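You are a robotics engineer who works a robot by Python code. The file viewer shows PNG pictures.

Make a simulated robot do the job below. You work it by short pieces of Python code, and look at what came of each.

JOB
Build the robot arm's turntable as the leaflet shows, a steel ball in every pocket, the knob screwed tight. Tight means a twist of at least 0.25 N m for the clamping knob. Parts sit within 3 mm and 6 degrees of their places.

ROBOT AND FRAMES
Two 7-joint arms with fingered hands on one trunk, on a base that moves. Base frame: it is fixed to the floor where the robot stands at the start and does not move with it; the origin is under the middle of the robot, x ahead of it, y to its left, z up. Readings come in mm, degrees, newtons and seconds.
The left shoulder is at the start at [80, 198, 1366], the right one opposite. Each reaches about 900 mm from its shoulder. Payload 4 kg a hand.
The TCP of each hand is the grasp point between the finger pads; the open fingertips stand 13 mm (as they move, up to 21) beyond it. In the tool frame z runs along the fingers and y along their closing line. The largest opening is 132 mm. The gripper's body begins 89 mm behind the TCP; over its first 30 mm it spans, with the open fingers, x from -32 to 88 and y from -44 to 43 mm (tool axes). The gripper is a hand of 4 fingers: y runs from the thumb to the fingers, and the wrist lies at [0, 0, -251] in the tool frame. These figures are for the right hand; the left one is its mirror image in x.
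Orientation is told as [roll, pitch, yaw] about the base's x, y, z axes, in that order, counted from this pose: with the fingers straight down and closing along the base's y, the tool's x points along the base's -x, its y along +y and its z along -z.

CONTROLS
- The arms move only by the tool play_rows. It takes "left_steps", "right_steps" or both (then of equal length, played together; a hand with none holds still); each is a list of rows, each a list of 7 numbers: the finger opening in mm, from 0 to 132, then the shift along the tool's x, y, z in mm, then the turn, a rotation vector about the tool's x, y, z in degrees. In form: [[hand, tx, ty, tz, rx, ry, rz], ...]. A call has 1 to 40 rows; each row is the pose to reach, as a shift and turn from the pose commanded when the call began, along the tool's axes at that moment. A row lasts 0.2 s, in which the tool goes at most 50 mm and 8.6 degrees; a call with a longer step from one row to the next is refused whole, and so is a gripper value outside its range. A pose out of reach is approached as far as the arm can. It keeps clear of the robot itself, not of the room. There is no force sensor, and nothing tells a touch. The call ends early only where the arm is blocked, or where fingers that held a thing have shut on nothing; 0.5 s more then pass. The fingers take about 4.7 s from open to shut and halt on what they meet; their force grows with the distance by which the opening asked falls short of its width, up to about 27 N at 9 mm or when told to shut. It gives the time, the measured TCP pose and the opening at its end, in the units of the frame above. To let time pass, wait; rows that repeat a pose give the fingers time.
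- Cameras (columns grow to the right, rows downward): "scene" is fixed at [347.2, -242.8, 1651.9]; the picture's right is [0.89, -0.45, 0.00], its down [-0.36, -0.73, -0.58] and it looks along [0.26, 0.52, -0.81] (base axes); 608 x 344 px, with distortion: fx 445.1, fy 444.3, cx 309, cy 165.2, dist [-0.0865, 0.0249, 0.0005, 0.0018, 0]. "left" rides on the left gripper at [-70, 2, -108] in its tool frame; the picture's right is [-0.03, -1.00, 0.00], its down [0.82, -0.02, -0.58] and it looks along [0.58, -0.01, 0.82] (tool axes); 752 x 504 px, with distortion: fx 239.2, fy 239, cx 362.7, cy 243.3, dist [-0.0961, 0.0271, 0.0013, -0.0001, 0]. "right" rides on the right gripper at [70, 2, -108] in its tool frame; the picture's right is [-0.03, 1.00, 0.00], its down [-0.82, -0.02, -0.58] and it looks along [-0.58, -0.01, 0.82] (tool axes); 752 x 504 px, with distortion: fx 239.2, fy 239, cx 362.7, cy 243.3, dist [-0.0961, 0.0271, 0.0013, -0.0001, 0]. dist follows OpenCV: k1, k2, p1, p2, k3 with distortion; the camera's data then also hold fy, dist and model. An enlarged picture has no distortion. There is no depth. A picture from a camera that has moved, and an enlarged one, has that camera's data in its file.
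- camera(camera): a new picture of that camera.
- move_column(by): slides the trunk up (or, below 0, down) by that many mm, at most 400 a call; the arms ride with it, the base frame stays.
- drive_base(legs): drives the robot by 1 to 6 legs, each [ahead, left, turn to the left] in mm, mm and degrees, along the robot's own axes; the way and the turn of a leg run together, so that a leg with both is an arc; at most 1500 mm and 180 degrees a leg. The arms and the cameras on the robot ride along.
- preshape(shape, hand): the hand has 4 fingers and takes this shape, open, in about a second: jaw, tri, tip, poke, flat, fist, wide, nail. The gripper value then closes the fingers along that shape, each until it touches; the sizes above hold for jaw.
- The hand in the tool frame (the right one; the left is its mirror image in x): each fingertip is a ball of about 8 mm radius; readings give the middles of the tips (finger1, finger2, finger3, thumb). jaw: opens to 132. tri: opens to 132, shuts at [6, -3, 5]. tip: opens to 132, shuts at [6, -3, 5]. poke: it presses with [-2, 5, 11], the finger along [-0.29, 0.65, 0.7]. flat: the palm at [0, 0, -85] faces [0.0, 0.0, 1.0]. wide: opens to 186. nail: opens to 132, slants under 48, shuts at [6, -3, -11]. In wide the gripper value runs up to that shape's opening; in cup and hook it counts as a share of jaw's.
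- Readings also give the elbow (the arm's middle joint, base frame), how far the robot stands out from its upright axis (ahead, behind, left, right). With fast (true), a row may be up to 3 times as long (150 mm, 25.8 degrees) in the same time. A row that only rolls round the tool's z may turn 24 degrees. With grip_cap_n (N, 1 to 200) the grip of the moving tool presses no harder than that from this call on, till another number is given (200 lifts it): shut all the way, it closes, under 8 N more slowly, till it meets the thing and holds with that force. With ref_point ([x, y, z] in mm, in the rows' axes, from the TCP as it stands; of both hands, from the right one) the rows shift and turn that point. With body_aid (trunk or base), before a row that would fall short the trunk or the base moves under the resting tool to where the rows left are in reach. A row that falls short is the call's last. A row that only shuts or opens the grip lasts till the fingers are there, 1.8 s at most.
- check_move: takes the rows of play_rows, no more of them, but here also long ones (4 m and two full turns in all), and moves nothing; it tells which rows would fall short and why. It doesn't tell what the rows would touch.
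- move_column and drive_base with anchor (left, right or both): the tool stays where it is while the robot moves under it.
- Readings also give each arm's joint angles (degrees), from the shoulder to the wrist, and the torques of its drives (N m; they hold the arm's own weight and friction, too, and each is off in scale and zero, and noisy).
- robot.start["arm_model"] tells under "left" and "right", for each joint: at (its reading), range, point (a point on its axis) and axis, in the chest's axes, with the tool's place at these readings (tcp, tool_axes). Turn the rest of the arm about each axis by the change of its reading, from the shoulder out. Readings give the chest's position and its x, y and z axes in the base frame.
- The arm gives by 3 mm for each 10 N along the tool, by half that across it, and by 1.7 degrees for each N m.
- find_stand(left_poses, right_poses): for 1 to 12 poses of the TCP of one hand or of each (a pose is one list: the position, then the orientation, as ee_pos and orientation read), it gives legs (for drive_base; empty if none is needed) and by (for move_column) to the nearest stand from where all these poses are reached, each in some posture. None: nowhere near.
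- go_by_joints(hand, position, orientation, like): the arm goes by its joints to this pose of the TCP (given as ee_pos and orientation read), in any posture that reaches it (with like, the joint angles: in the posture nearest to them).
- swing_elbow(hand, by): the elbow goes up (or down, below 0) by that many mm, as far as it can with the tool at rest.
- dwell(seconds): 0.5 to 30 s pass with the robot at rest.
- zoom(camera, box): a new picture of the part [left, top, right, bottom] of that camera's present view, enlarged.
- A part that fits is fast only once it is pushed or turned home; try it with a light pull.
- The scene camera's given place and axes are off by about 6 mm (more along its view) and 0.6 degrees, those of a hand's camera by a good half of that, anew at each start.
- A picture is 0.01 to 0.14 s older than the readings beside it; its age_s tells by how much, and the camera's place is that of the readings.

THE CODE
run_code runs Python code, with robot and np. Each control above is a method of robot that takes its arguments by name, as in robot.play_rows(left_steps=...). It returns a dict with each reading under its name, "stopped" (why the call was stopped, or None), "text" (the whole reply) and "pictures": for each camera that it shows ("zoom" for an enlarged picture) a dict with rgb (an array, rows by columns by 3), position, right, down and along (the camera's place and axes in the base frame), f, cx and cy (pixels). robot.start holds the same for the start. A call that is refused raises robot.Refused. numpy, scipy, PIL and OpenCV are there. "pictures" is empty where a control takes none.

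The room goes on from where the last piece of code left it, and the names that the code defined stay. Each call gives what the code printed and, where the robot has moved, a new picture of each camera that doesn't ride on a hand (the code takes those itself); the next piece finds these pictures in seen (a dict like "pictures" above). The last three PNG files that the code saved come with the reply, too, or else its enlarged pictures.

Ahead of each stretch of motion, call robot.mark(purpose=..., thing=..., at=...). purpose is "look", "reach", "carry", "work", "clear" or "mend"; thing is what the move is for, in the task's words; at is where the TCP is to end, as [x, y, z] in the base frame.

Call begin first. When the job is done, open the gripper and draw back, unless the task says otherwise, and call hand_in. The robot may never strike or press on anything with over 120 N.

Request:
begin()

```text
The code runs in /workdir/runs/start0.
clock: 0.0
left_ee_pos: [319.1, 221.3, 1015.7]
left_orientation: [0.0, 0.0, 0.0]
left_grip_width: 132.0
left_shape: jaw
left_fingertips: [[-18.5, 74.3, 4.6], [17.5, 73.9, 4.9], [17.9, -74.3, 5.0], [-18.3, -74.0, 5.3]]
left_joint angles: [5.7, -66.5, 91.8, 91.3, 69.5, -158.8, 153.8]
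left_joint torques: [1.09, 1.01, 10.69, 5.1, -0.02, 0.08, -0.07]
left_elbow: [31.0, 193.2, 1164.9]
right_ee_pos: [315.2, -40.3, 1016.0]
right_orientation: [0.1, 0.0, 0.0]
right_grip_width: 131.9
right_shape: jaw
right_fingertips: [[17.2, 74.2, 5.7], [-18.0, 73.8, 5.4], [-18.1, -73.5, 5.2], [18.5, -74.1, 5.4]]
right_joint angles: [-33.8, -53.7, 91.4, 80.3, 105.8, 163.9, 49.6]
right_joint torques: [0.08, 3.91, 10.61, 6.33, 0.04, 0.06, -0.08]
right_elbow: [77.4, -200.5, 1154.5]
trunk travel left (down, up): [-775.0, 65.0]
robot x, y, heading: [1.7, -0.4, 0.0]
stands out: [414.0, 275.0, 305.0, 353.0]
chest position: [2.5, -0.4, 1365.6]
chest axes: [[1.0, 0.0, -0.0006], [0.0, 1.0, -0.0002], [0.0006, 0.0002, 1.0]]
at 0 s; pictures: scene
```

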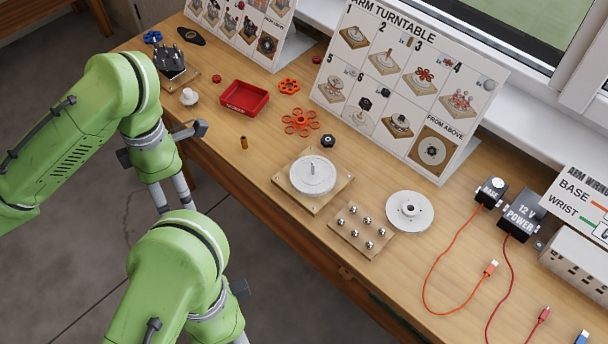

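```python
print(robot.start.keys())
print(robot.start['pictures'].keys())
print({k:v for k,v in robot.start['pictures']['scene'].items() if k!='rgb'})
print(robot.start['arm_model'])
from PIL import Image
import os
z=robot.zoom(camera='scene',box=[300,0,520,190])
print(z['text'])
print(z['pictures']['zoom']['rgb'].shape)
z2=robot.zoom(camera='scene',box=[210,70,450,270])
```

```text
dict_keys(['stopped', 'text', 'clock', 'left_ee_pos', 'left_orientation', 'left_grip_width', 'left_shape', 'left_fingertips', 'left_joint angles', 'left_joint torques', 'left_elbow', 'right_ee_pos', 'right_orientation', 'right_grip_width', 'right_shape', 'right_fingertips', 'right_joint angles', 'right_joint torques', 'right_elbow', 'trunk travel left (down, up)', 'robot x, y, heading', 'stands out', 'chest position', 'chest axes', 'pictures', 'arm_model'])
dict_keys(['scene', 'right', 'left'])
{'position': array([ 347.2, -242.8, 1651.9]), 'right': array([ 0.8948, -0.4465,  0.    ]), 'down': array([-0.3628, -0.7271, -0.5829]), 'along': array([ 0.2602,  0.5216, -0.8125]), 'f': 445.1, 'cx': 309.0, 'cy': 165.2, 'fy': 444.3, 'dist': array([-0.0865,  0.0249,  0.0005,  0.0018,  0.    ]), 'model': 'radial', 'age_s': 0.118}
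{'left': {'at': [5.65, -66.46, 91.84, 91.3, 69.48, -158.79, 153.83], 'range': [[-107.0, 107.0], [-66.0, 124.0], [-26.0, 95.0], [2.0, 147.0], [-164.0, 164.0], [-164.0, 164.0], [-172.0, 172.0]], 'point': [[79.2, 197.2, 100.3], [79.2, 197.2, 0.2], [-74.0, 182.1, -66.9], [30.1, 192.4, -203.2], [133.0, 202.6, -191.5], [317.5, 220.8, -98.2], [317.5, 220.8, -168.2]], 'axis': [[-0.0006, -0.0002, 1.0], [0.0985, -0.9951, -0.0002], [0.0985, -0.9951, -0.0002], [0.0985, -0.9951, -0.0002], [-0.8889, -0.0879, -0.4495], [-0.7775, -0.382, 0.4995], [-0.0007, -0.0002, 1.0]], 'slides': [False, False, False, False, False, False, False], 'tcp': [317.7, 220.9, -349.5], 'tool_axes': [[-1.0, 0.0, -0.0007], [0.0, 1.0, 0.0002], [0.0007, 0.0002, -1.0]]}, 'right': {'at': [-33.76, -53.69, 91.4, 80.34, 105.82, 163.87, 49.58], 'range': [[-107.0, 107.0], [-66.0, 124.0], [-26.0, 95.0], [2.0, 147.0], [-164.0, 164.0], [-164.0, 164.0], [-172.0, 172.0]], 'point': [[79.2, -197.9, 100.2], [79.2, -197.8, 0.1], [-33.2, -273.0, -99.4], [75.9, -200.1, -210.1], [161.6, -142.8, -196.0], [313.8, -41.0, -98.3], [313.8, -41.0, -168.3]], 'axis': [[0.0006, 0.0002, -1.0], [0.5558, -0.8313, 0.0001], [0.5558, -0.8313, 0.0001], [0.5558, -0.8313, 0.0001], [0.7334, 0.4904, 0.4707], [0.5617, 0.6594, -0.4996], [0.0006, 0.0003, -1.0]], 'slides': [False, False, False, False, False, False, False], 'tcp': [314.0, -41.0, -349.6], 'tool_axes': [[-1.0, 0.0, -0.0006], [0.0, 1.0, 0.0002], [0.0006, 0.0003, -1.0]]}}
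1.77 times; it has an f, cx and cy of its own
(346, 608, 3)
at 0 s; pictures: 002_zoom.png, 003_zoom.png
```

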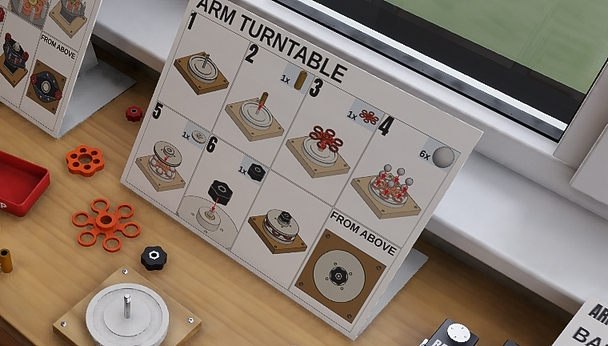

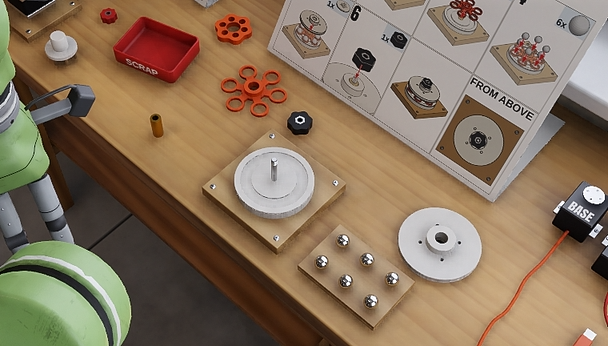

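```python
def Z(box,cam='scene'):
    return robot.zoom(camera=cam,box=box)['pictures']['zoom']
def save(im,name,s=1):
    I=Image.fromarray(np.asarray(im).astype(np.uint8))
    if s!=1: I=I.resize((int(I.width*s),int(I.height*s)),Image.LANCZOS)
    I.save(name)
a=Z([325,10,425,90]);b=Z([400,45,500,125]);c=Z([305,60,405,140]);d=Z([370,95,470,180])
save(np.vstack([a['rgb'],b['rgb']]),'a.png',1.6);save(np.vstack([c['rgb'],d['rgb']]),'b.png',1.6)
```

```text
at 0 s; pictures: a.png, b.png
```

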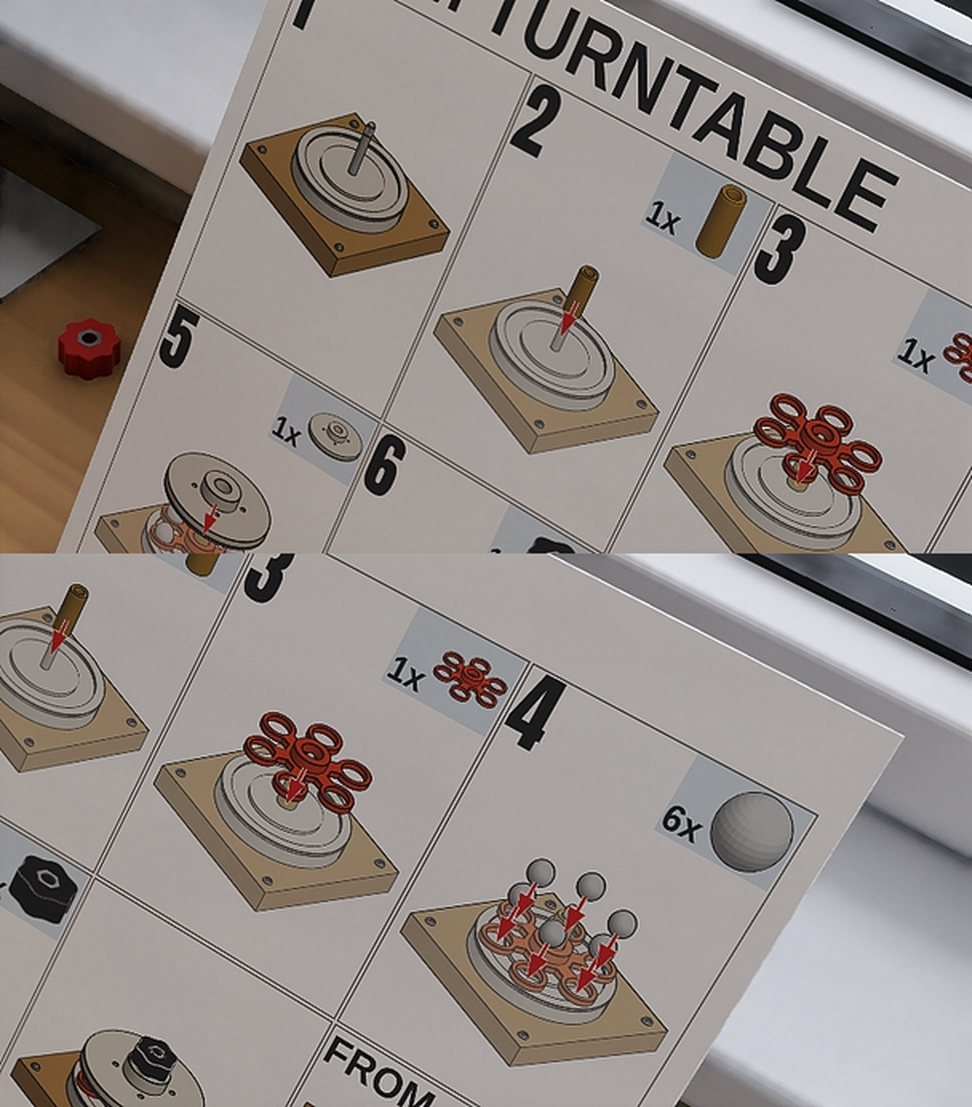

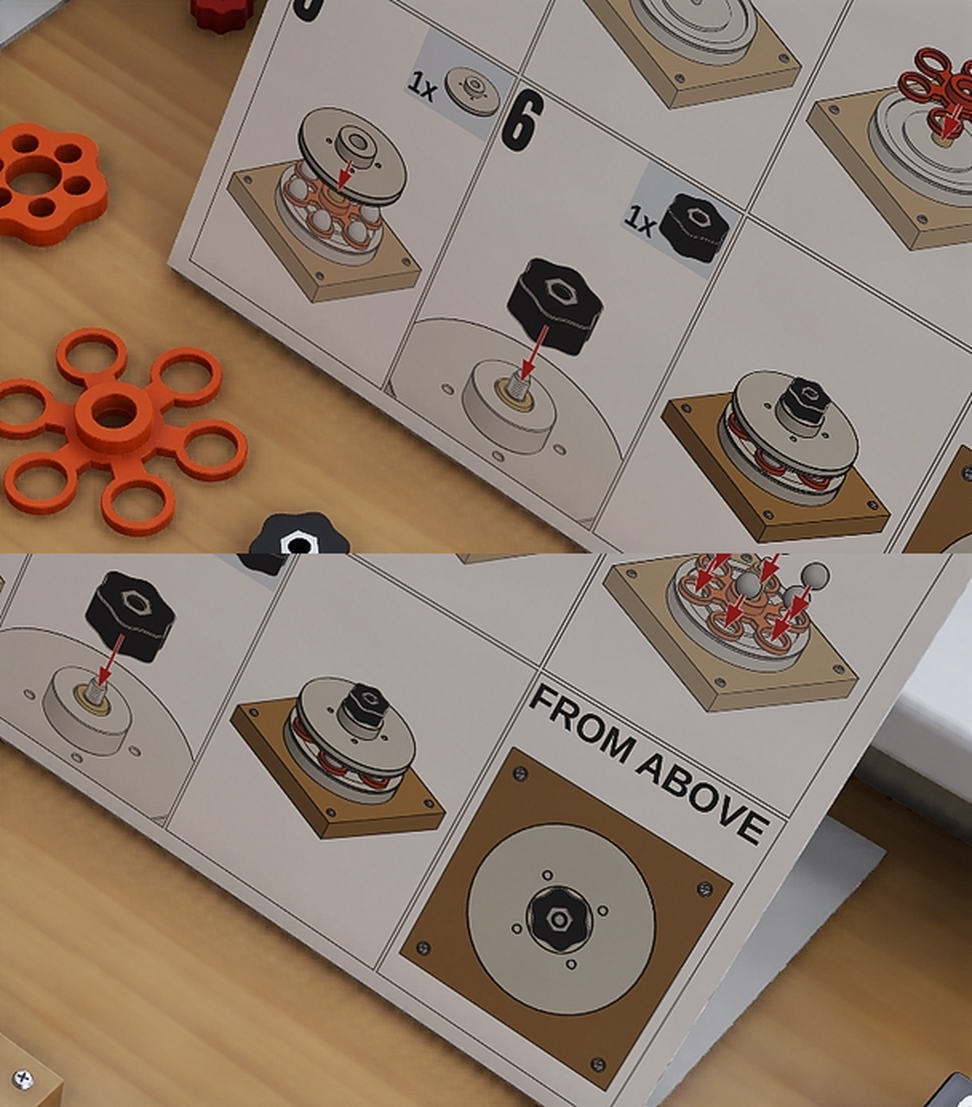

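```python
S1=Z([225,100,345,168]);S2=Z([260,140,380,220]);S3=Z([320,180,450,265])
save(np.vstack([S1['rgb'],S2['rgb']]),'a.png',1.6);save(S3['rgb'],'b.png',2)
L0=robot.camera(camera='left')['pictures']['left'];R0=robot.camera(camera='right')['pictures']['right']
save(np.vstack([L0['rgb'],R0['rgb']]),'c.png',1.3)
print({k:v for k,v in S1.items() if k!='rgb'})
print({k:v for k,v in R0.items() if k!='rgb'})
```

```text
{'position': array([ 347.2, -242.8, 1651.9]), 'right': array([ 0.8948, -0.4465,  0.    ]), 'down': array([-0.3628, -0.7271, -0.5829]), 'along': array([ 0.2602,  0.5216, -0.8125]), 'f': 2245.1, 'cx': 426.2, 'cy': 331.2, 'age_s': 0.118}
{'position': array([ 244.7,  -38.4, 1124. ]), 'right': array([2.490e-02, 9.997e-01, 9.000e-04]), 'down': array([ 0.8156, -0.0209,  0.5783]), 'along': array([ 0.5782, -0.0137, -0.8158]), 'f': 239.2, 'cx': 362.7, 'cy': 243.3, 'fy': 239.0, 'dist': array([-0.0961,  0.0271,  0.0013, -0.0001,  0.    ]), 'model': 'radial', 'age_s': 0.092}
at 0 s; pictures: a.png, b.png, c.png
```

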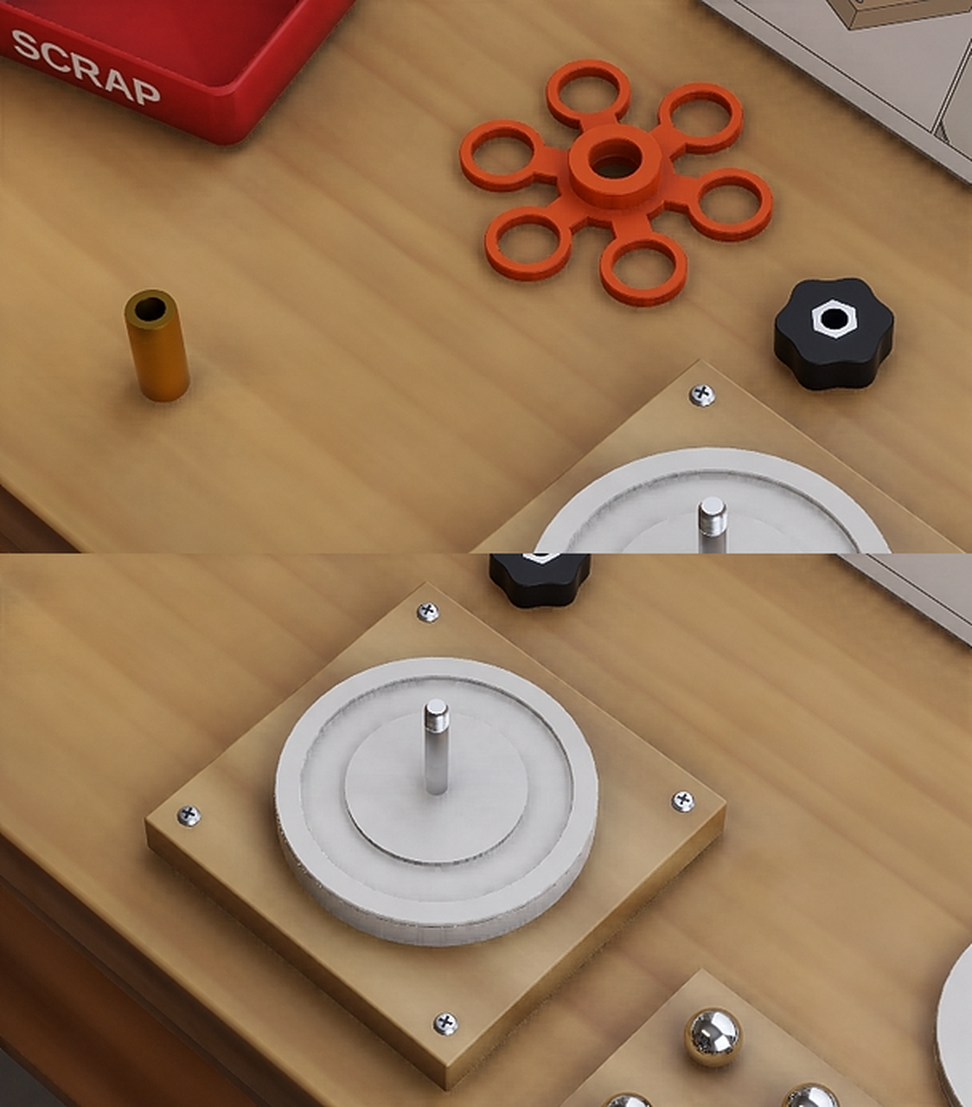

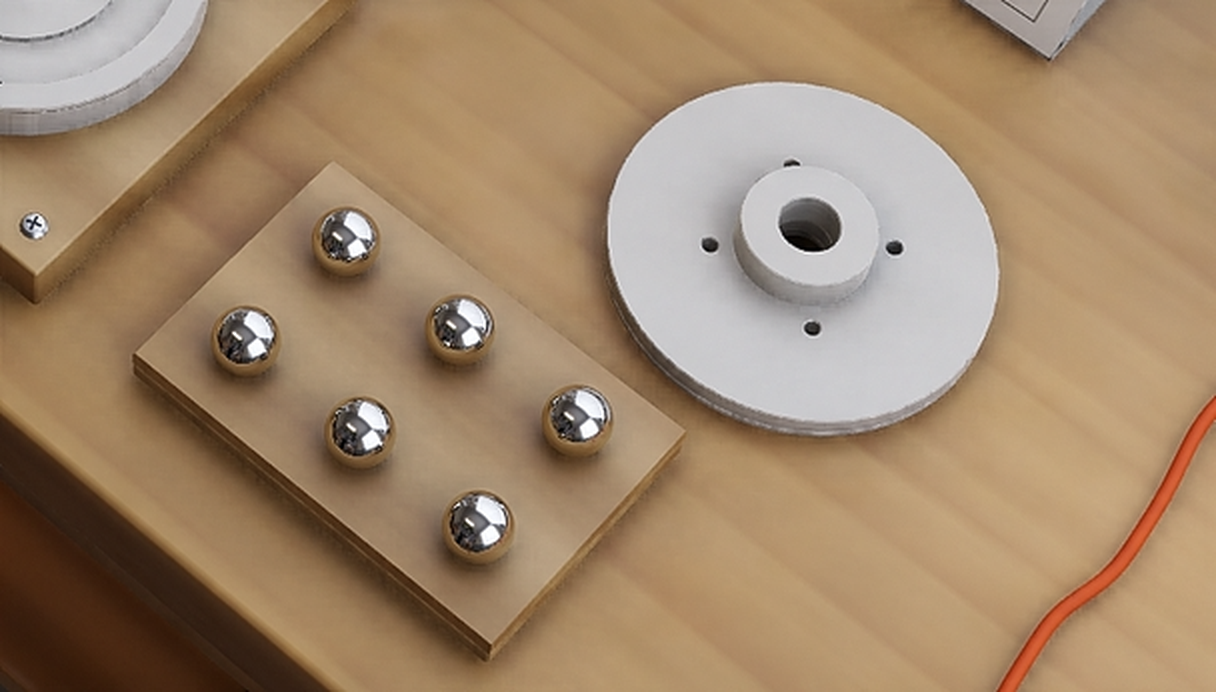

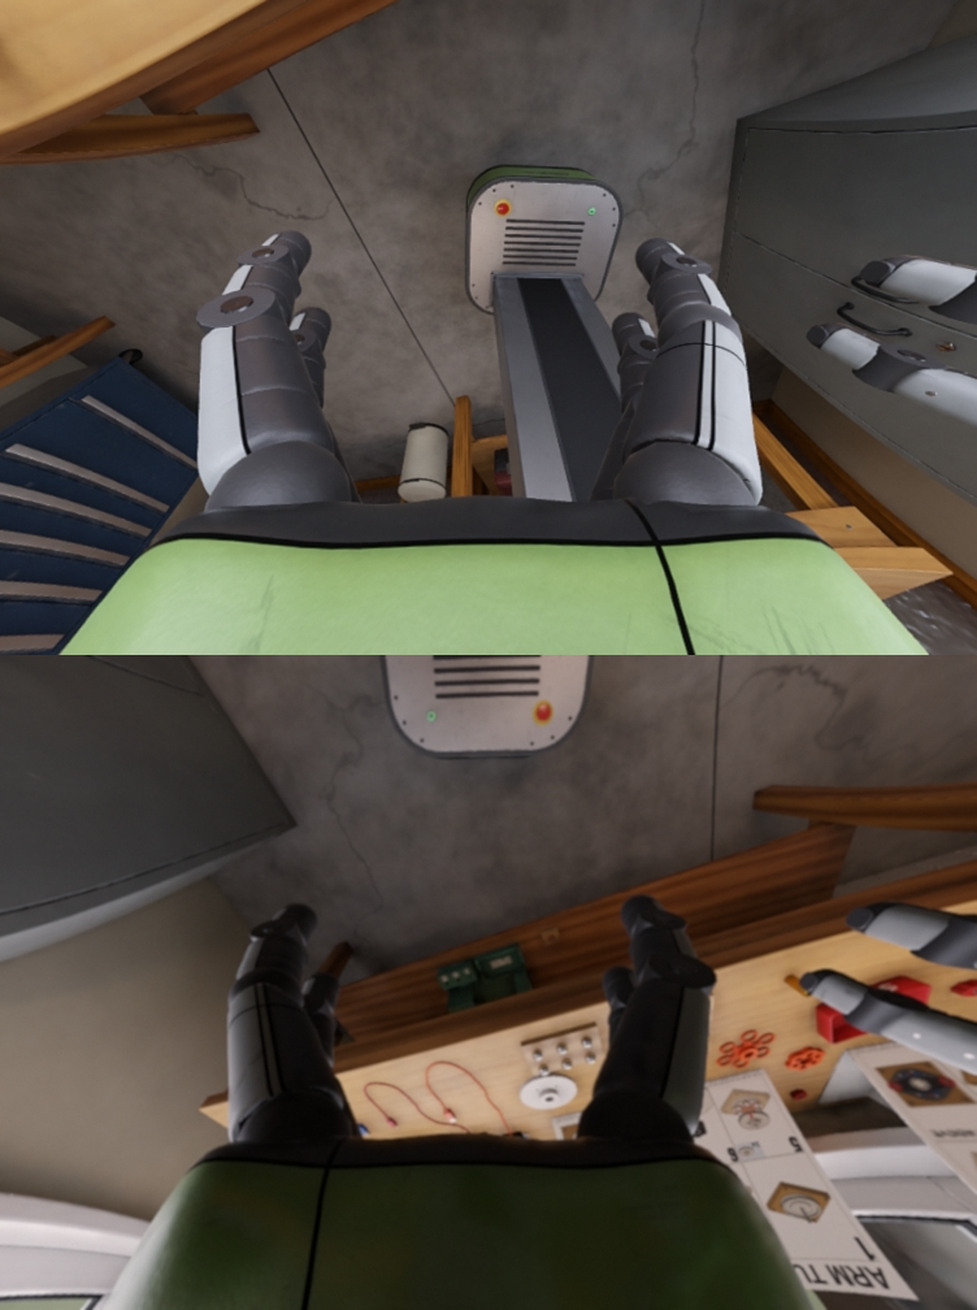

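```python
import cv2
from scipy.spatial.transform import Rotation as Rot
from scipy.optimize import least_squares
def ray(P,u,v):
    f=P['f'];fy=P.get('fy',f)
    if P.get('dist') is not None:
        K=np.array([[f,0,P['cx']],[0,fy,P['cy']],[0,0,1.]])
        x,y=cv2.undistortPointsIter(np.array([[[u,v]]],float),K,np.array(P['dist'],float),None,None,(3,100,1e-9))[0,0]
    else:
        x=(u-P['cx'])/f;y=(v-P['cy'])/fy
    d=np.array(P['along'])+x*np.array(P['right'])+y*np.array(P['down'])
    return np.array(P['position'],float),d/np.linalg.norm(d)
def onz(P,u,v,z):
    o,d=ray(P,u,v);return o+d*(z-o[2])/d[2]
def proj(P,X):
    X=np.atleast_2d(np.array(X,float))-P['position']
    zc=X@P['along'];x=X@P['right']/zc;y=X@P['down']/zc
    if P.get('dist') is not None:
        k1,k2,p1,p2,k3=P['dist'];r2=x*x+y*y;s=1+k1*r2+k2*r2**2+k3*r2**3
        x,y=x*s+2*p1*x*y+p2*(r2+2*x*x),y*s+p1*(r2+2*y*y)+2*p2*x*y
    return np.squeeze(np.c_[P['f']*x+P['cx'],P.get('fy',P['f'])*y+P['cy']])
def tri(*rs):
    A=np.zeros((3,3));b=np.zeros(3)
    for o,d in rs:
        M=np.eye(3)-np.outer(d,d);A+=M;b+=M@o
    X=np.linalg.solve(A,b)
    return X,[round(float(np.linalg.norm(np.cross(X-o,d))),2) for o,d in rs]
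np.set_printoptions(precision=2,suppress=True)
RA=Z([385,275,485,360],'right');RB=Z([540,240,660,320],'right')
save(RA['rgb'],'a.png',1.5);save(RB['rgb'],'b.png',1.5)
print(RA['rgb'].shape)
```

```text
(503, 752, 3)
at 0 s; pictures: a.png, b.png
```

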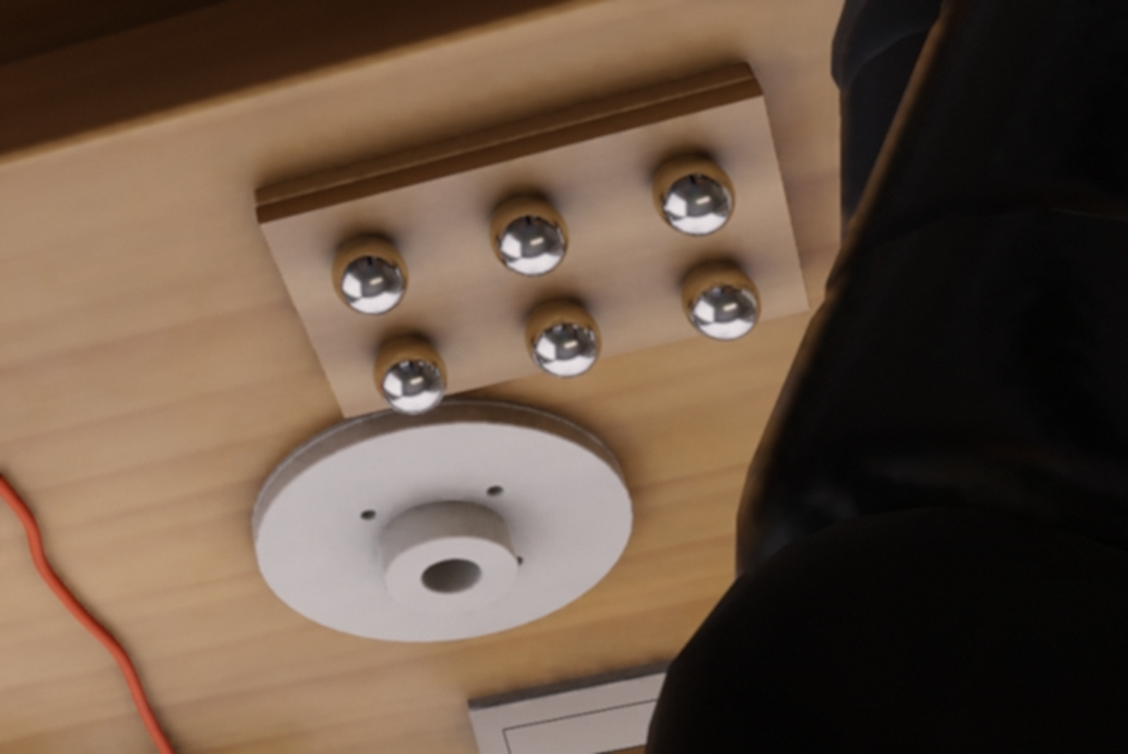

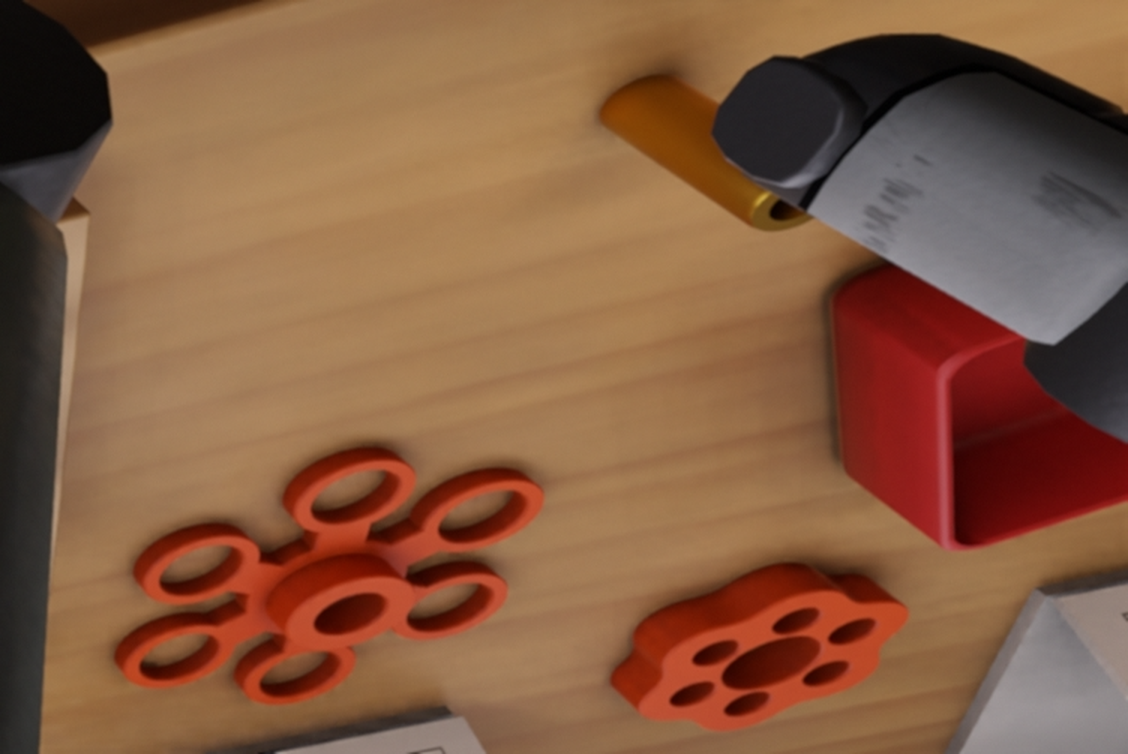

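```python
def px(u,v,s): return ((u+.5)/s-.5,(v+.5)/s-.5)
pairs={'b_near_left':((246,341),(694,196)),'b_near_mid':((360,432),(530,237)),'b_near_r':((478,526),(370,275)),
'b_far_left':((346,241),(721,301)),'b_far_mid':((460,329),(563,339)),'b_far_r':((577,420),(411,376)),
'plate_hub':((809,224),(451,575)),'plate hole1':((709,244),(494,490)),'plate hole2':((812,328),(368,514)),
'tray c1':((133,357),(763,94)),'tray c2':((491,645),(260,223)),'tray c3':((686,433),(344,417)),'tray c4':((332,161),(809,308)),'tray c2 bottom':((488,661),(255,190))}
for k,(a,b) in pairs.items():
    print(k,*tri(ray(S3,*px(*a,2)),ray(RA,*px(*b,1.5))))
print('cage',*tri(ray(S1,*px(615,158,1.6)),ray(RB,*px(350,613,1.5))))
print('sleeve top',*tri(ray(S1,*px(150,308,1.6)),ray(RB,*px(792,207,1.5))))
print('sleeve bot',*tri(ray(S1,*px(165,384,1.6)),ray(RB,*px(644,103,1.5))))
```

```text
b_near_left [612.46 134.5  801.26] [2.26, 2.26]
b_near_mid [626.19  97.62 801.14] [2.06, 2.06]
b_near_r [640.18  60.73 800.37] [2.09, 2.09]
b_far_left [652.14 149.4  800.38] [2.53, 2.53]
b_far_mid [665.87 112.21 800.47] [2.36, 2.36]
b_far_r [679.35  75.12 800.76] [2.13, 2.13]
plate_hub [767.47  96.54 801.91] [2.67, 2.67]
plate hole1 [744.86 108.2  790.34] [2.7, 2.7]
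plate hole2 [755.47  73.88 790.22] [2.45, 2.45]
tray c1 [584.8  146.68 795.31] [2.09, 2.09]
tray c2 [628.27  33.49 793.6 ] [1.73, 1.73]
tray c3 [706.05  61.63 793.54] [2.11, 2.11]
tray c4 [663.96 176.43 793.6 ] [2.72, 2.72]
tray c2 bottom [628.95  33.73 782.4 ] [1.68, 1.68]
cage [669.22 443.91 793.8 ] [3.63, 3.63]
sleeve top [511.05 433.99 816.6 ] [4.08, 4.08]
sleeve bot [510.09 432.57 782.48] [3.17, 3.17]
at 0 s; pictures: none, as the robot has not moved
```

```python
def s1(u,v,z): return onz(S1,*px(u,v,1.6),z)
def s2(u,v,z): return onz(S2,*px(u,v-553.6,1.6),z)
def s3(u,v,z): return onz(S3,*px(u,v,2),z)
def height(P,base_xy,u,v):
    o,d=ray(P,u,v);t=np.dot(np.array(base_xy[:2])-o[:2],d[:2])/np.dot(d[:2],d[:2]);return o+t*d
T=781
c0=s2(446,1090,T);print('base corner bottom',c0, 'top',height(S2,c0,*px(447,1064-553.6,1.6)))
zb=height(S2,c0,*px(447,1064-553.6,1.6))[2]
cs=np.array([s2(*p,zb) for p in [(447,1064),(145,819),(425,580),(727,801)]]);print(cs,cs.mean(0),np.linalg.norm(cs-np.roll(cs,1,0),axis=1))
C=cs.mean(0)
print('race top',height(S2,C,*px(436,786-553.6,1.6)),'stud top',height(S2,C,*px(436,707-553.6,1.6)), 'thread start',height(S2,C,*px(436,724-553.6,1.6)))
zr=height(S2,C,*px(436,786-553.6,1.6))[2]
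D=lambda a,b:np.linalg.norm(a-b)
print('race od',D(s2(275,790,zr),s2(598,790,zr)),'groove',D(s2(300,790,zr),s2(573,790,zr)),D(s2(345,790,zr),s2(527,790,zr)),'stud',D(s2(425,760,zr+20),s2(448,760,zr+20)))
sb=s1(165,384,T);st=height(S1,sb,*px(150,308,1.6));print('sleeve',sb,st,D(s1(125,310,st[2]),s1(176,310,st[2])),D(s1(135,310,st[2]),s1(166,310,st[2])))
print('cage hub',s1(615,158,793),D(s1(569,158,793),s1(661,158,793)),D(s1(588,158,793),s1(642,158,793)),'ring',D(s1(600,268,785),s1(688,268,785)),D(s1(610,268,785),s1(678,268,785)))
pk=np.array([s1(*p,785) for p in [(588,91),(701,114),(731,202),(644,267),(528,240),(501,153)]]);print(pk,pk.mean(0),np.linalg.norm(pk-pk.mean(0),axis=1),height(S1,pk.mean(0),*px(615,158,1.6)))
print('knob',s1(835,319,798),D(s1(774,325,798),s1(895,315,798)))
print('plate',D(s3(607,250,790),s3(999,250,790)),D(s3(740,225,802),s3(879,225,802)),D(s3(778,225,802),s3(841,225,802)),'ball',D(s3(325,432,801),s3(397,432,801)))
SC=robot.start['pictures']['scene']
for n,p in dict(edge1=(190,140),edge2=(440,340),edge0=(110,50),leafL=(309,98),leafR=(441,187),leaf2R=(274,73),leaf2L=(184,14),scrap=(245,105),cage2=(289,88)).items(): print(n,onz(SC,*p,T))
```

```text
base corner bottom [572.12 182.58 781.  ] top [572.26 182.51 798.  ]
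[[572.26 182.51 798.  ]
 [523.98 311.56 798.  ]
 [654.11 361.04 798.  ]
 [702.61 230.6  798.  ]] [613.24 271.43 798.  ] [138.94 137.79 139.22 139.16]
race top [613.16 271.47 811.81] stud top [612.89 271.61 856.51] thread start [612.95 271.58 847.16]
race od 107.48355723944704 groove 90.84523568535305 60.56349045690198 stud 7.5235315631595014
sleeve [508.54 436.77 781.  ] [508.39 436.81 817.94] 15.243222650558168 9.265488277790244
cage hub [668.16 448.45 793.  ] 29.248636241196795 17.167677793745995 ring 27.582910824502388 21.314067455297547
[[675.95 484.91 785.  ]
 [704.35 459.5  785.  ]
 [696.02 421.7  785.  ]
 [659.44 409.95 785.  ]
 [631.59 436.21 785.  ]
 [639.31 473.16 785.  ]] [667.78 447.57 785.  ] [38.22 38.47 38.3  38.53 37.93 38.28] [667.76 447.58 794.08]
knob [697.87 355.59 798.  ] 37.256721078416405
plate 108.4708301179152 38.10563632177654 17.270899915625385 ball 19.02110790420409
edge1 [391.68 521.18 781.  ]
edge2 [ 665.84 -162.46  781.  ]
edge0 [275.93 975.42 781.  ]
leafL [726.23 517.08 781.  ]
leafR [874.41 122.12 781.  ]
leaf2R [681.31 650.27 781.  ]
leaf2L [ 532.31 1043.21  781.  ]
scrap [561.39 570.89 781.  ]
cage2 [693.97 576.16 781.  ]
at 0 s; pictures: none, as the robot has not moved
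```

```python
a=Z([140,160,290,300],'left');b=Z([590,170,752,330],'left');c=Z([590,170,752,330],'right')
save(np.vstack([a['rgb'],b['rgb']]),'a.png',1.2);save(c['rgb'],'b.png',1.2)
d=Z([110,130,230,240]);save(d['rgb'],'c.png',2)
poses=[[509,435,815,0,0,-160],[613,271,830,0,0,-160],[668,447,795,0,0,-160],[767,96,800,0,0,-160],[640,60,805,0,0,-160],[698,355,795,0,0,-160],[613,271,920,0,0,-160]]
print(robot.find_stand(left_poses=poses))
help(robot.play_rows)
```

```text
{'stopped': None, 'text': 'legs: [[225.0, -75.0, 0.0]]\nby: -100.0', 'legs': [[225.0, -75.0, 0.0]], 'by': -100.0, 'pictures': {}}
Help on function call in module __main__:

call(**given)
at 0 s; pictures: scene, a.png, b.png, c.png
```

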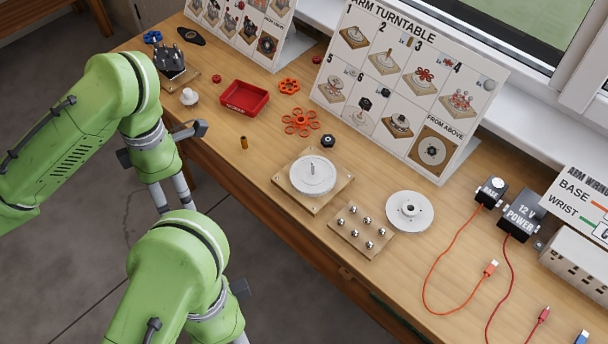

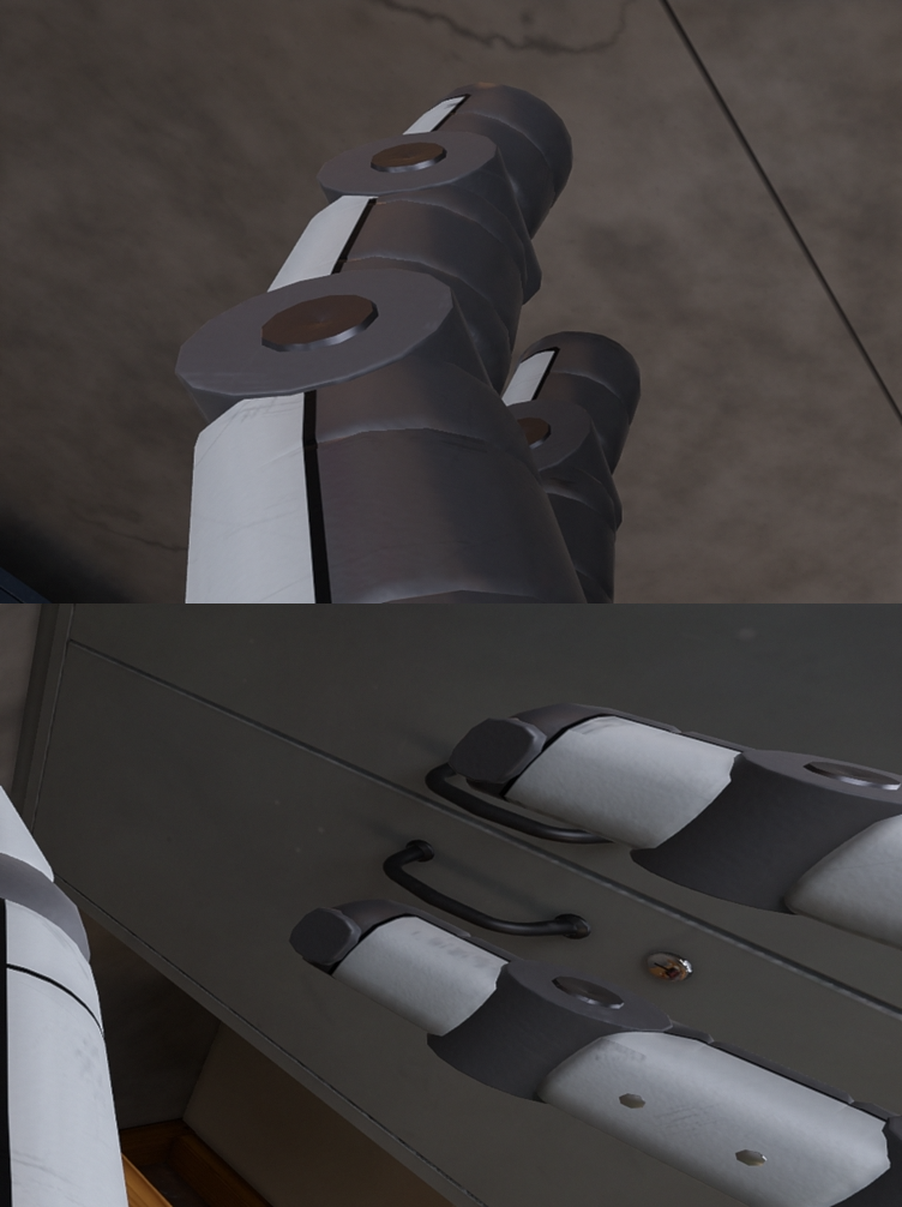

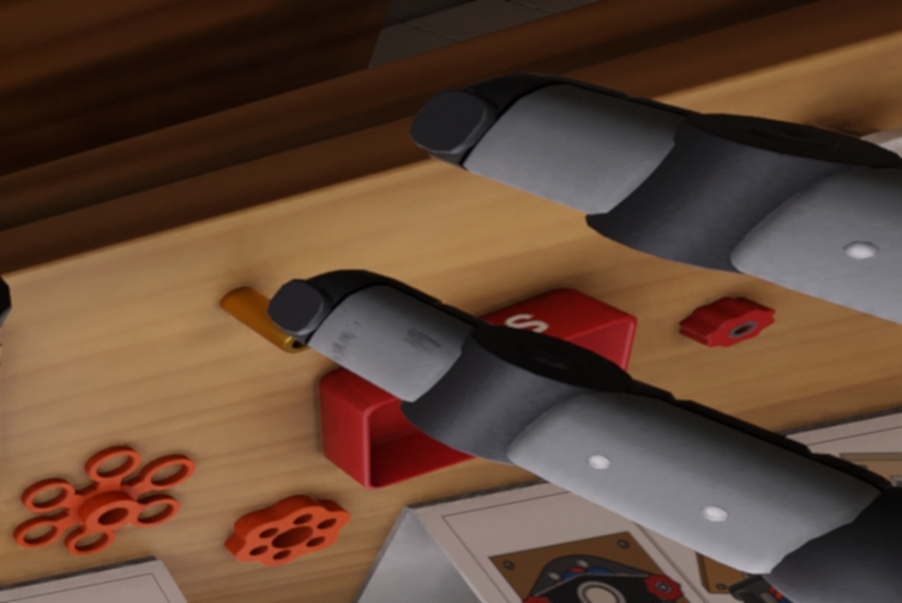

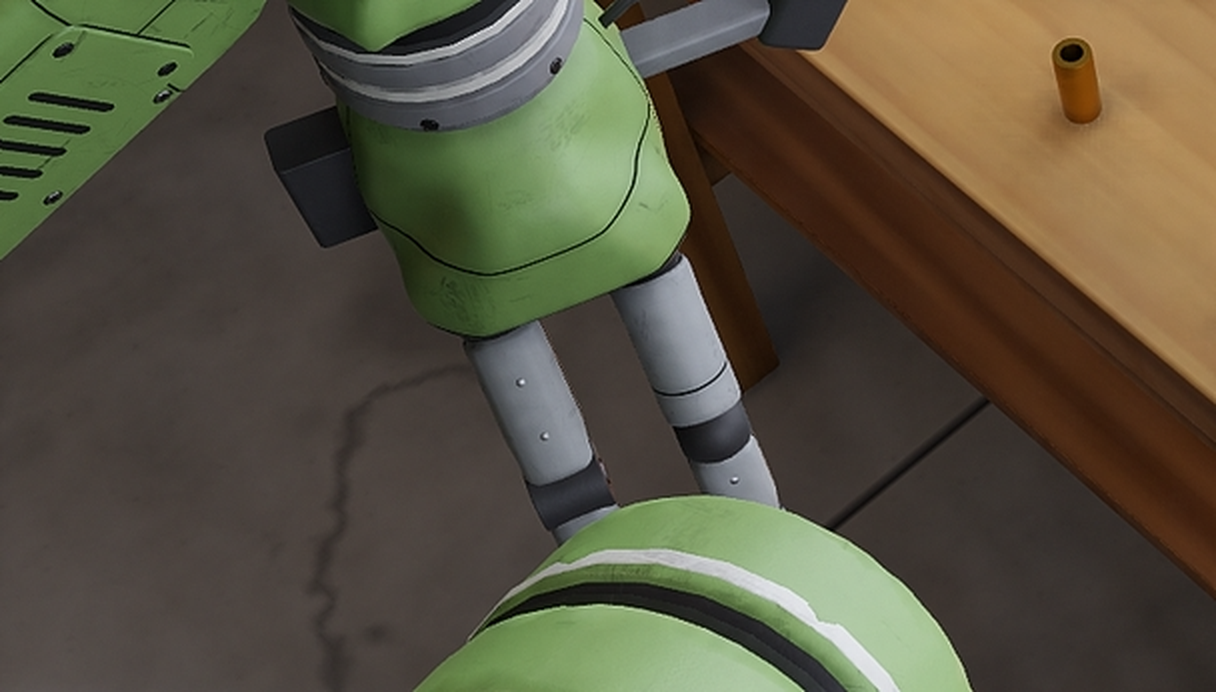

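```python
AM=robot.start['arm_model']['left']
R0m=np.diag([-1.,1,-1])
def RofO(o): return Rot.from_euler('xyz',o,degrees=True).as_matrix()@R0m
def OofR(R): return Rot.from_matrix(R@R0m).as_euler('xyz',degrees=True)
def fk(q):
    R=np.eye(3);t=np.zeros(3)
    for i in range(7):
        Ri=Rot.from_rotvec(np.array(AM['axis'][i])*np.radians(q[i]-AM['at'][i])).as_matrix();p=np.array(AM['point'][i])
        t=t+R@(p-Ri@p);R=R@Ri
    return R@np.array(AM['tcp'])+t,R@np.array(AM['tool_axes']).T
def ik(p,R,q0):
    def f(q):
        a,b=fk(q);return np.r_[a-p,200*Rot.from_matrix(b@R.T).as_rotvec(),0.003*(q-q0)]
    lo=np.array(AM['range'])[:,0]-1;hi=np.array(AM['range'])[:,1]+1;lo[6]=-400;hi[6]=400
    s=least_squares(f,q0,bounds=(lo,hi));return s.x,np.linalg.norm(s.fun[:6])
for base,h,by in [((153,8),-20,-80),((170,0),-15,-100)]:
    Rb=Rot.from_euler('z',h,degrees=True).as_matrix()
    print(base,h,by)
    for p in poses+[[509,435,920,0,0,-160]]:
        q,e=ik(Rb.T@(np.array(p[:3])-np.r_[base,1366+by]),Rb.T@RofO(p[3:]),np.array([5,-30,70,60,50,-120,0.]))
        print(p,q.round(),round(e,1))
print(robot.check_move(left_steps=[[132,-100,0,50,0,0,140]])['text'])
```

```text
(153, 8) -20 -80
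[509, 435, 815, 0, 0, -160] [  71.  -29.   61.   73.   50. -135.  -71.] 0.0
[613, 271, 830, 0, 0, -160] [  38.  -34.   69.   71.   50. -135.  -38.] 0.0
[668, 447, 795, 0, 0, -160] [  57.    3.   48.   48.   42. -121.  -65.] 0.0
[767, 96, 800, 0, 0, -160] [  12.    4.   51.   42.   41. -119.  -21.] 0.0
[640, 60, 805, 0, 0, -160] [   3.  -29.   69.   61.   44. -126.   -9.] 0.0
[698, 355, 795, 0, 0, -160] [  45.   -4.   53.   50.   42. -123.  -53.] 0.0
[613, 271, 920, 0, 0, -160] [  38.  -41.   91.   64.   63. -152.  -25.] 0.0
[509, 435, 920, 0, 0, -160] [  71.  -35.   85.   67.   69. -158.  -52.] 0.0
(170, 0) -15 -100
[509, 435, 815, 0, 0, -160] [  66.  -30.   64.   75.   54. -140.  -67.] 0.0
[613, 271, 830, 0, 0, -160] [  33.  -36.   73.   71.   53. -139.  -34.] 0.0
[668, 447, 795, 0, 0, -160] [  52.    1.   51.   49.   45. -126.  -62.] 0.0
[767, 96, 800, 0, 0, -160] [   6.    3.   54.   43.   43. -123.  -18.] 0.0
[640, 60, 805, 0, 0, -160] [  -3.  -31.   73.   61.   47. -130.   -5.] 0.0
[698, 355, 795, 0, 0, -160] [  40.   -6.   56.   52.   45. -127.  -49.] 0.0
[613, 271, 920, 0, 0, -160] [  33.  -43.   96.   63.   67. -156.  -21.] 0.0
[509, 435, 920, 0, 0, -160] [  66.  -39.   92.   64.   71. -161.  -50.] 0.0
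every row is in reach
left fingertips at the last pose, as now bent (base frame): [[452.0, 153.0, 961.0], [480.0, 176.0, 961.0], [384.0, 289.0, 961.0], [357.0, 266.0, 961.0]]
at 0 s; pictures: scene
```

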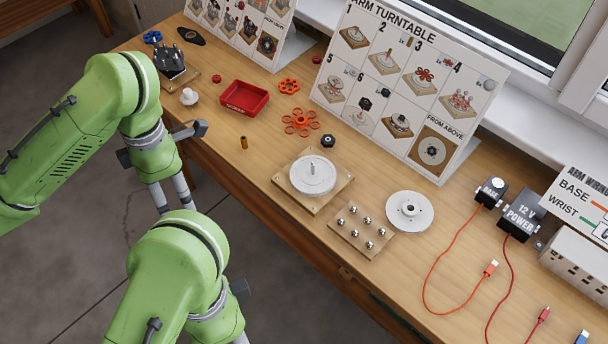

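```python
print(proj(SC,[315,-40,1267]),proj(SC,[319,221,1267]))
for base,h,by in [((153,8),-20,0),((135,20),-25,0),((120,30),-25,0)]:
    Rb=Rot.from_euler('z',h,degrees=True).as_matrix()
    print(base,h,by,'wrist px',proj(SC,Rb@[315,-40,1267+by]+np.r_[base,0]),'shoulder',proj(SC,Rb@[80,198,1366+by]+np.r_[base,0]),'tcpL',Rb@[319,221,1016]+np.r_[base,0])
    for p in poses:
        q,e=ik(Rb.T@(np.array(p[:3])-np.r_[base,1366+by]),Rb.T@RofO([0,0,-70]),np.array([5,-30,70,60,50,-120,0.]))
        print(p[:3],q.round(),round(e,1))
```

```text
[181.09 260.06] [123.86  83.53]
(153, 8) -20 0 wrist px [344.99 295.83] shoulder [80.76 53.11] tcpL [ 528.35  106.57 1016.  ]
[509, 435, 815] [  72.  -29.   62.   58.   36. -111.    4.] 0.0
[613, 271, 830] [  38.  -34.   68.   58.   36. -112.   38.] 0.0
[668, 447, 795] [  57.    6.   42.   36.   31. -101.   14.] 0.0
[767, 96, 800] [  12.    8.   43.   32.   31. -100.   59.] 0.0
[640, 60, 805] [   3.  -27.   65.   49.   33. -106.   70.] 0.0
[698, 355, 795] [  45.   -1.   47.   39.   32. -103.   27.] 0.0
[613, 271, 920] [  38.  -42.   86.   58.   45. -127.   47.] 0.0
(135, 20) -25 0 wrist px [319.34 324.16] shoulder [76.23 55.21] tcpL [ 517.51   85.48 1016.  ]
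[509, 435, 815] [  76.  -29.   62.   58.   36. -111.    5.] 0.0
[613, 271, 830] [  43.  -33.   68.   57.   36. -112.   38.] 0.0
[668, 447, 795] [  62.    8.   41.   35.   31. -101.   14.] 0.0
[767, 96, 800] [  17.   10.   42.   31.   31. -100.   59.] 0.0
[640, 60, 805] [   8.  -25.   65.   48.   33. -106.   70.] 0.0
[698, 355, 795] [  50.    1.   46.   38.   32. -102.   27.] 0.0
[613, 271, 920] [  43.  -41.   85.   57.   45. -127.   47.] 0.0
(120, 30) -25 0 wrist px [298.42 321.51] shoulder [59.94 54.11] tcpL [ 502.51   95.48 1016.  ]
[509, 435, 815] [  73.  -28.   62.   57.   36. -111.    8.] 0.0
[613, 271, 830] [  41.  -30.   67.   54.   36. -112.   41.] 0.0
[668, 447, 795] [  60.   10.   39.   34.   31. -100.   16.] 0.0
[767, 96, 800] [ 16.  16.  37.  29.  30. -98.  59.] 0.0
[640, 60, 805] [   7.  -21.   63.   45.   33. -105.   71.] 0.0
[698, 355, 795] [  48.    4.   44.   36.   31. -101.   28.] 0.0
[613, 271, 920] [  41.  -38.   85.   54.   45. -127.   49.] 0.0
at 0 s; pictures: none, as the robot has not moved
```

```python
robot.mark(purpose='reach',thing='brass sleeve',at=[517,85,1016])
r=robot.drive_base(legs=[[128,49,-25]]);print(r['text'])
cur=r
V0=robot.camera(camera='left');print(V0['text']);V0=V0['pictures']['left']
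save(V0['rgb'],'a.png',1.5)
```

```text
clock: 2.3
left_ee_pos: [518.4, 87.9, 1016.3]
left_orientation: [0.0, 0.0, -24.7]
left_grip_width: 132.0
left_shape: jaw
left_fingertips: [[-18.5, 74.3, 4.6], [17.5, 73.9, 4.9], [17.9, -74.3, 5.0], [-18.3, -74.0, 5.3]]
left_joint angles: [5.7, -66.4, 91.9, 91.2, 69.5, -158.8, 153.8]
left_joint torques: [1.23, 0.55, 10.84, 5.07, 0.0, 0.05, -0.09]
left_elbow: [244.8, 181.5, 1165.1]
right_ee_pos: [406.0, -148.9, 1013.8]
right_orientation: [0.0, 0.2, -24.7]
right_grip_width: 131.9
right_shape: jaw
right_fingertips: [[17.2, 74.2, 5.7], [-18.0, 73.8, 5.4], [-18.1, -73.5, 5.2], [18.5, -74.1, 5.4]]
right_joint angles: [-33.8, -53.7, 91.5, 80.2, 105.8, 163.9, 49.5]
right_joint torques: [0.04, 3.61, 10.72, 5.87, 0.05, 0.11, -0.06]
right_elbow: [121.2, -193.7, 1155.6]
trunk travel left (down, up): [-775.0, 65.0]
robot x, y, heading: [138.2, 22.0, -25.1]
stands out: [415.0, 275.0, 305.0, 353.0]
chest position: [137.5, 19.5, 1366.4]
chest axes: [[0.9074, -0.4202, -0.0015], [0.4202, 0.9074, -0.0005], [0.0016, -0.0002, 1.0]]
taken
at 2 s; pictures: scene, a.png
```

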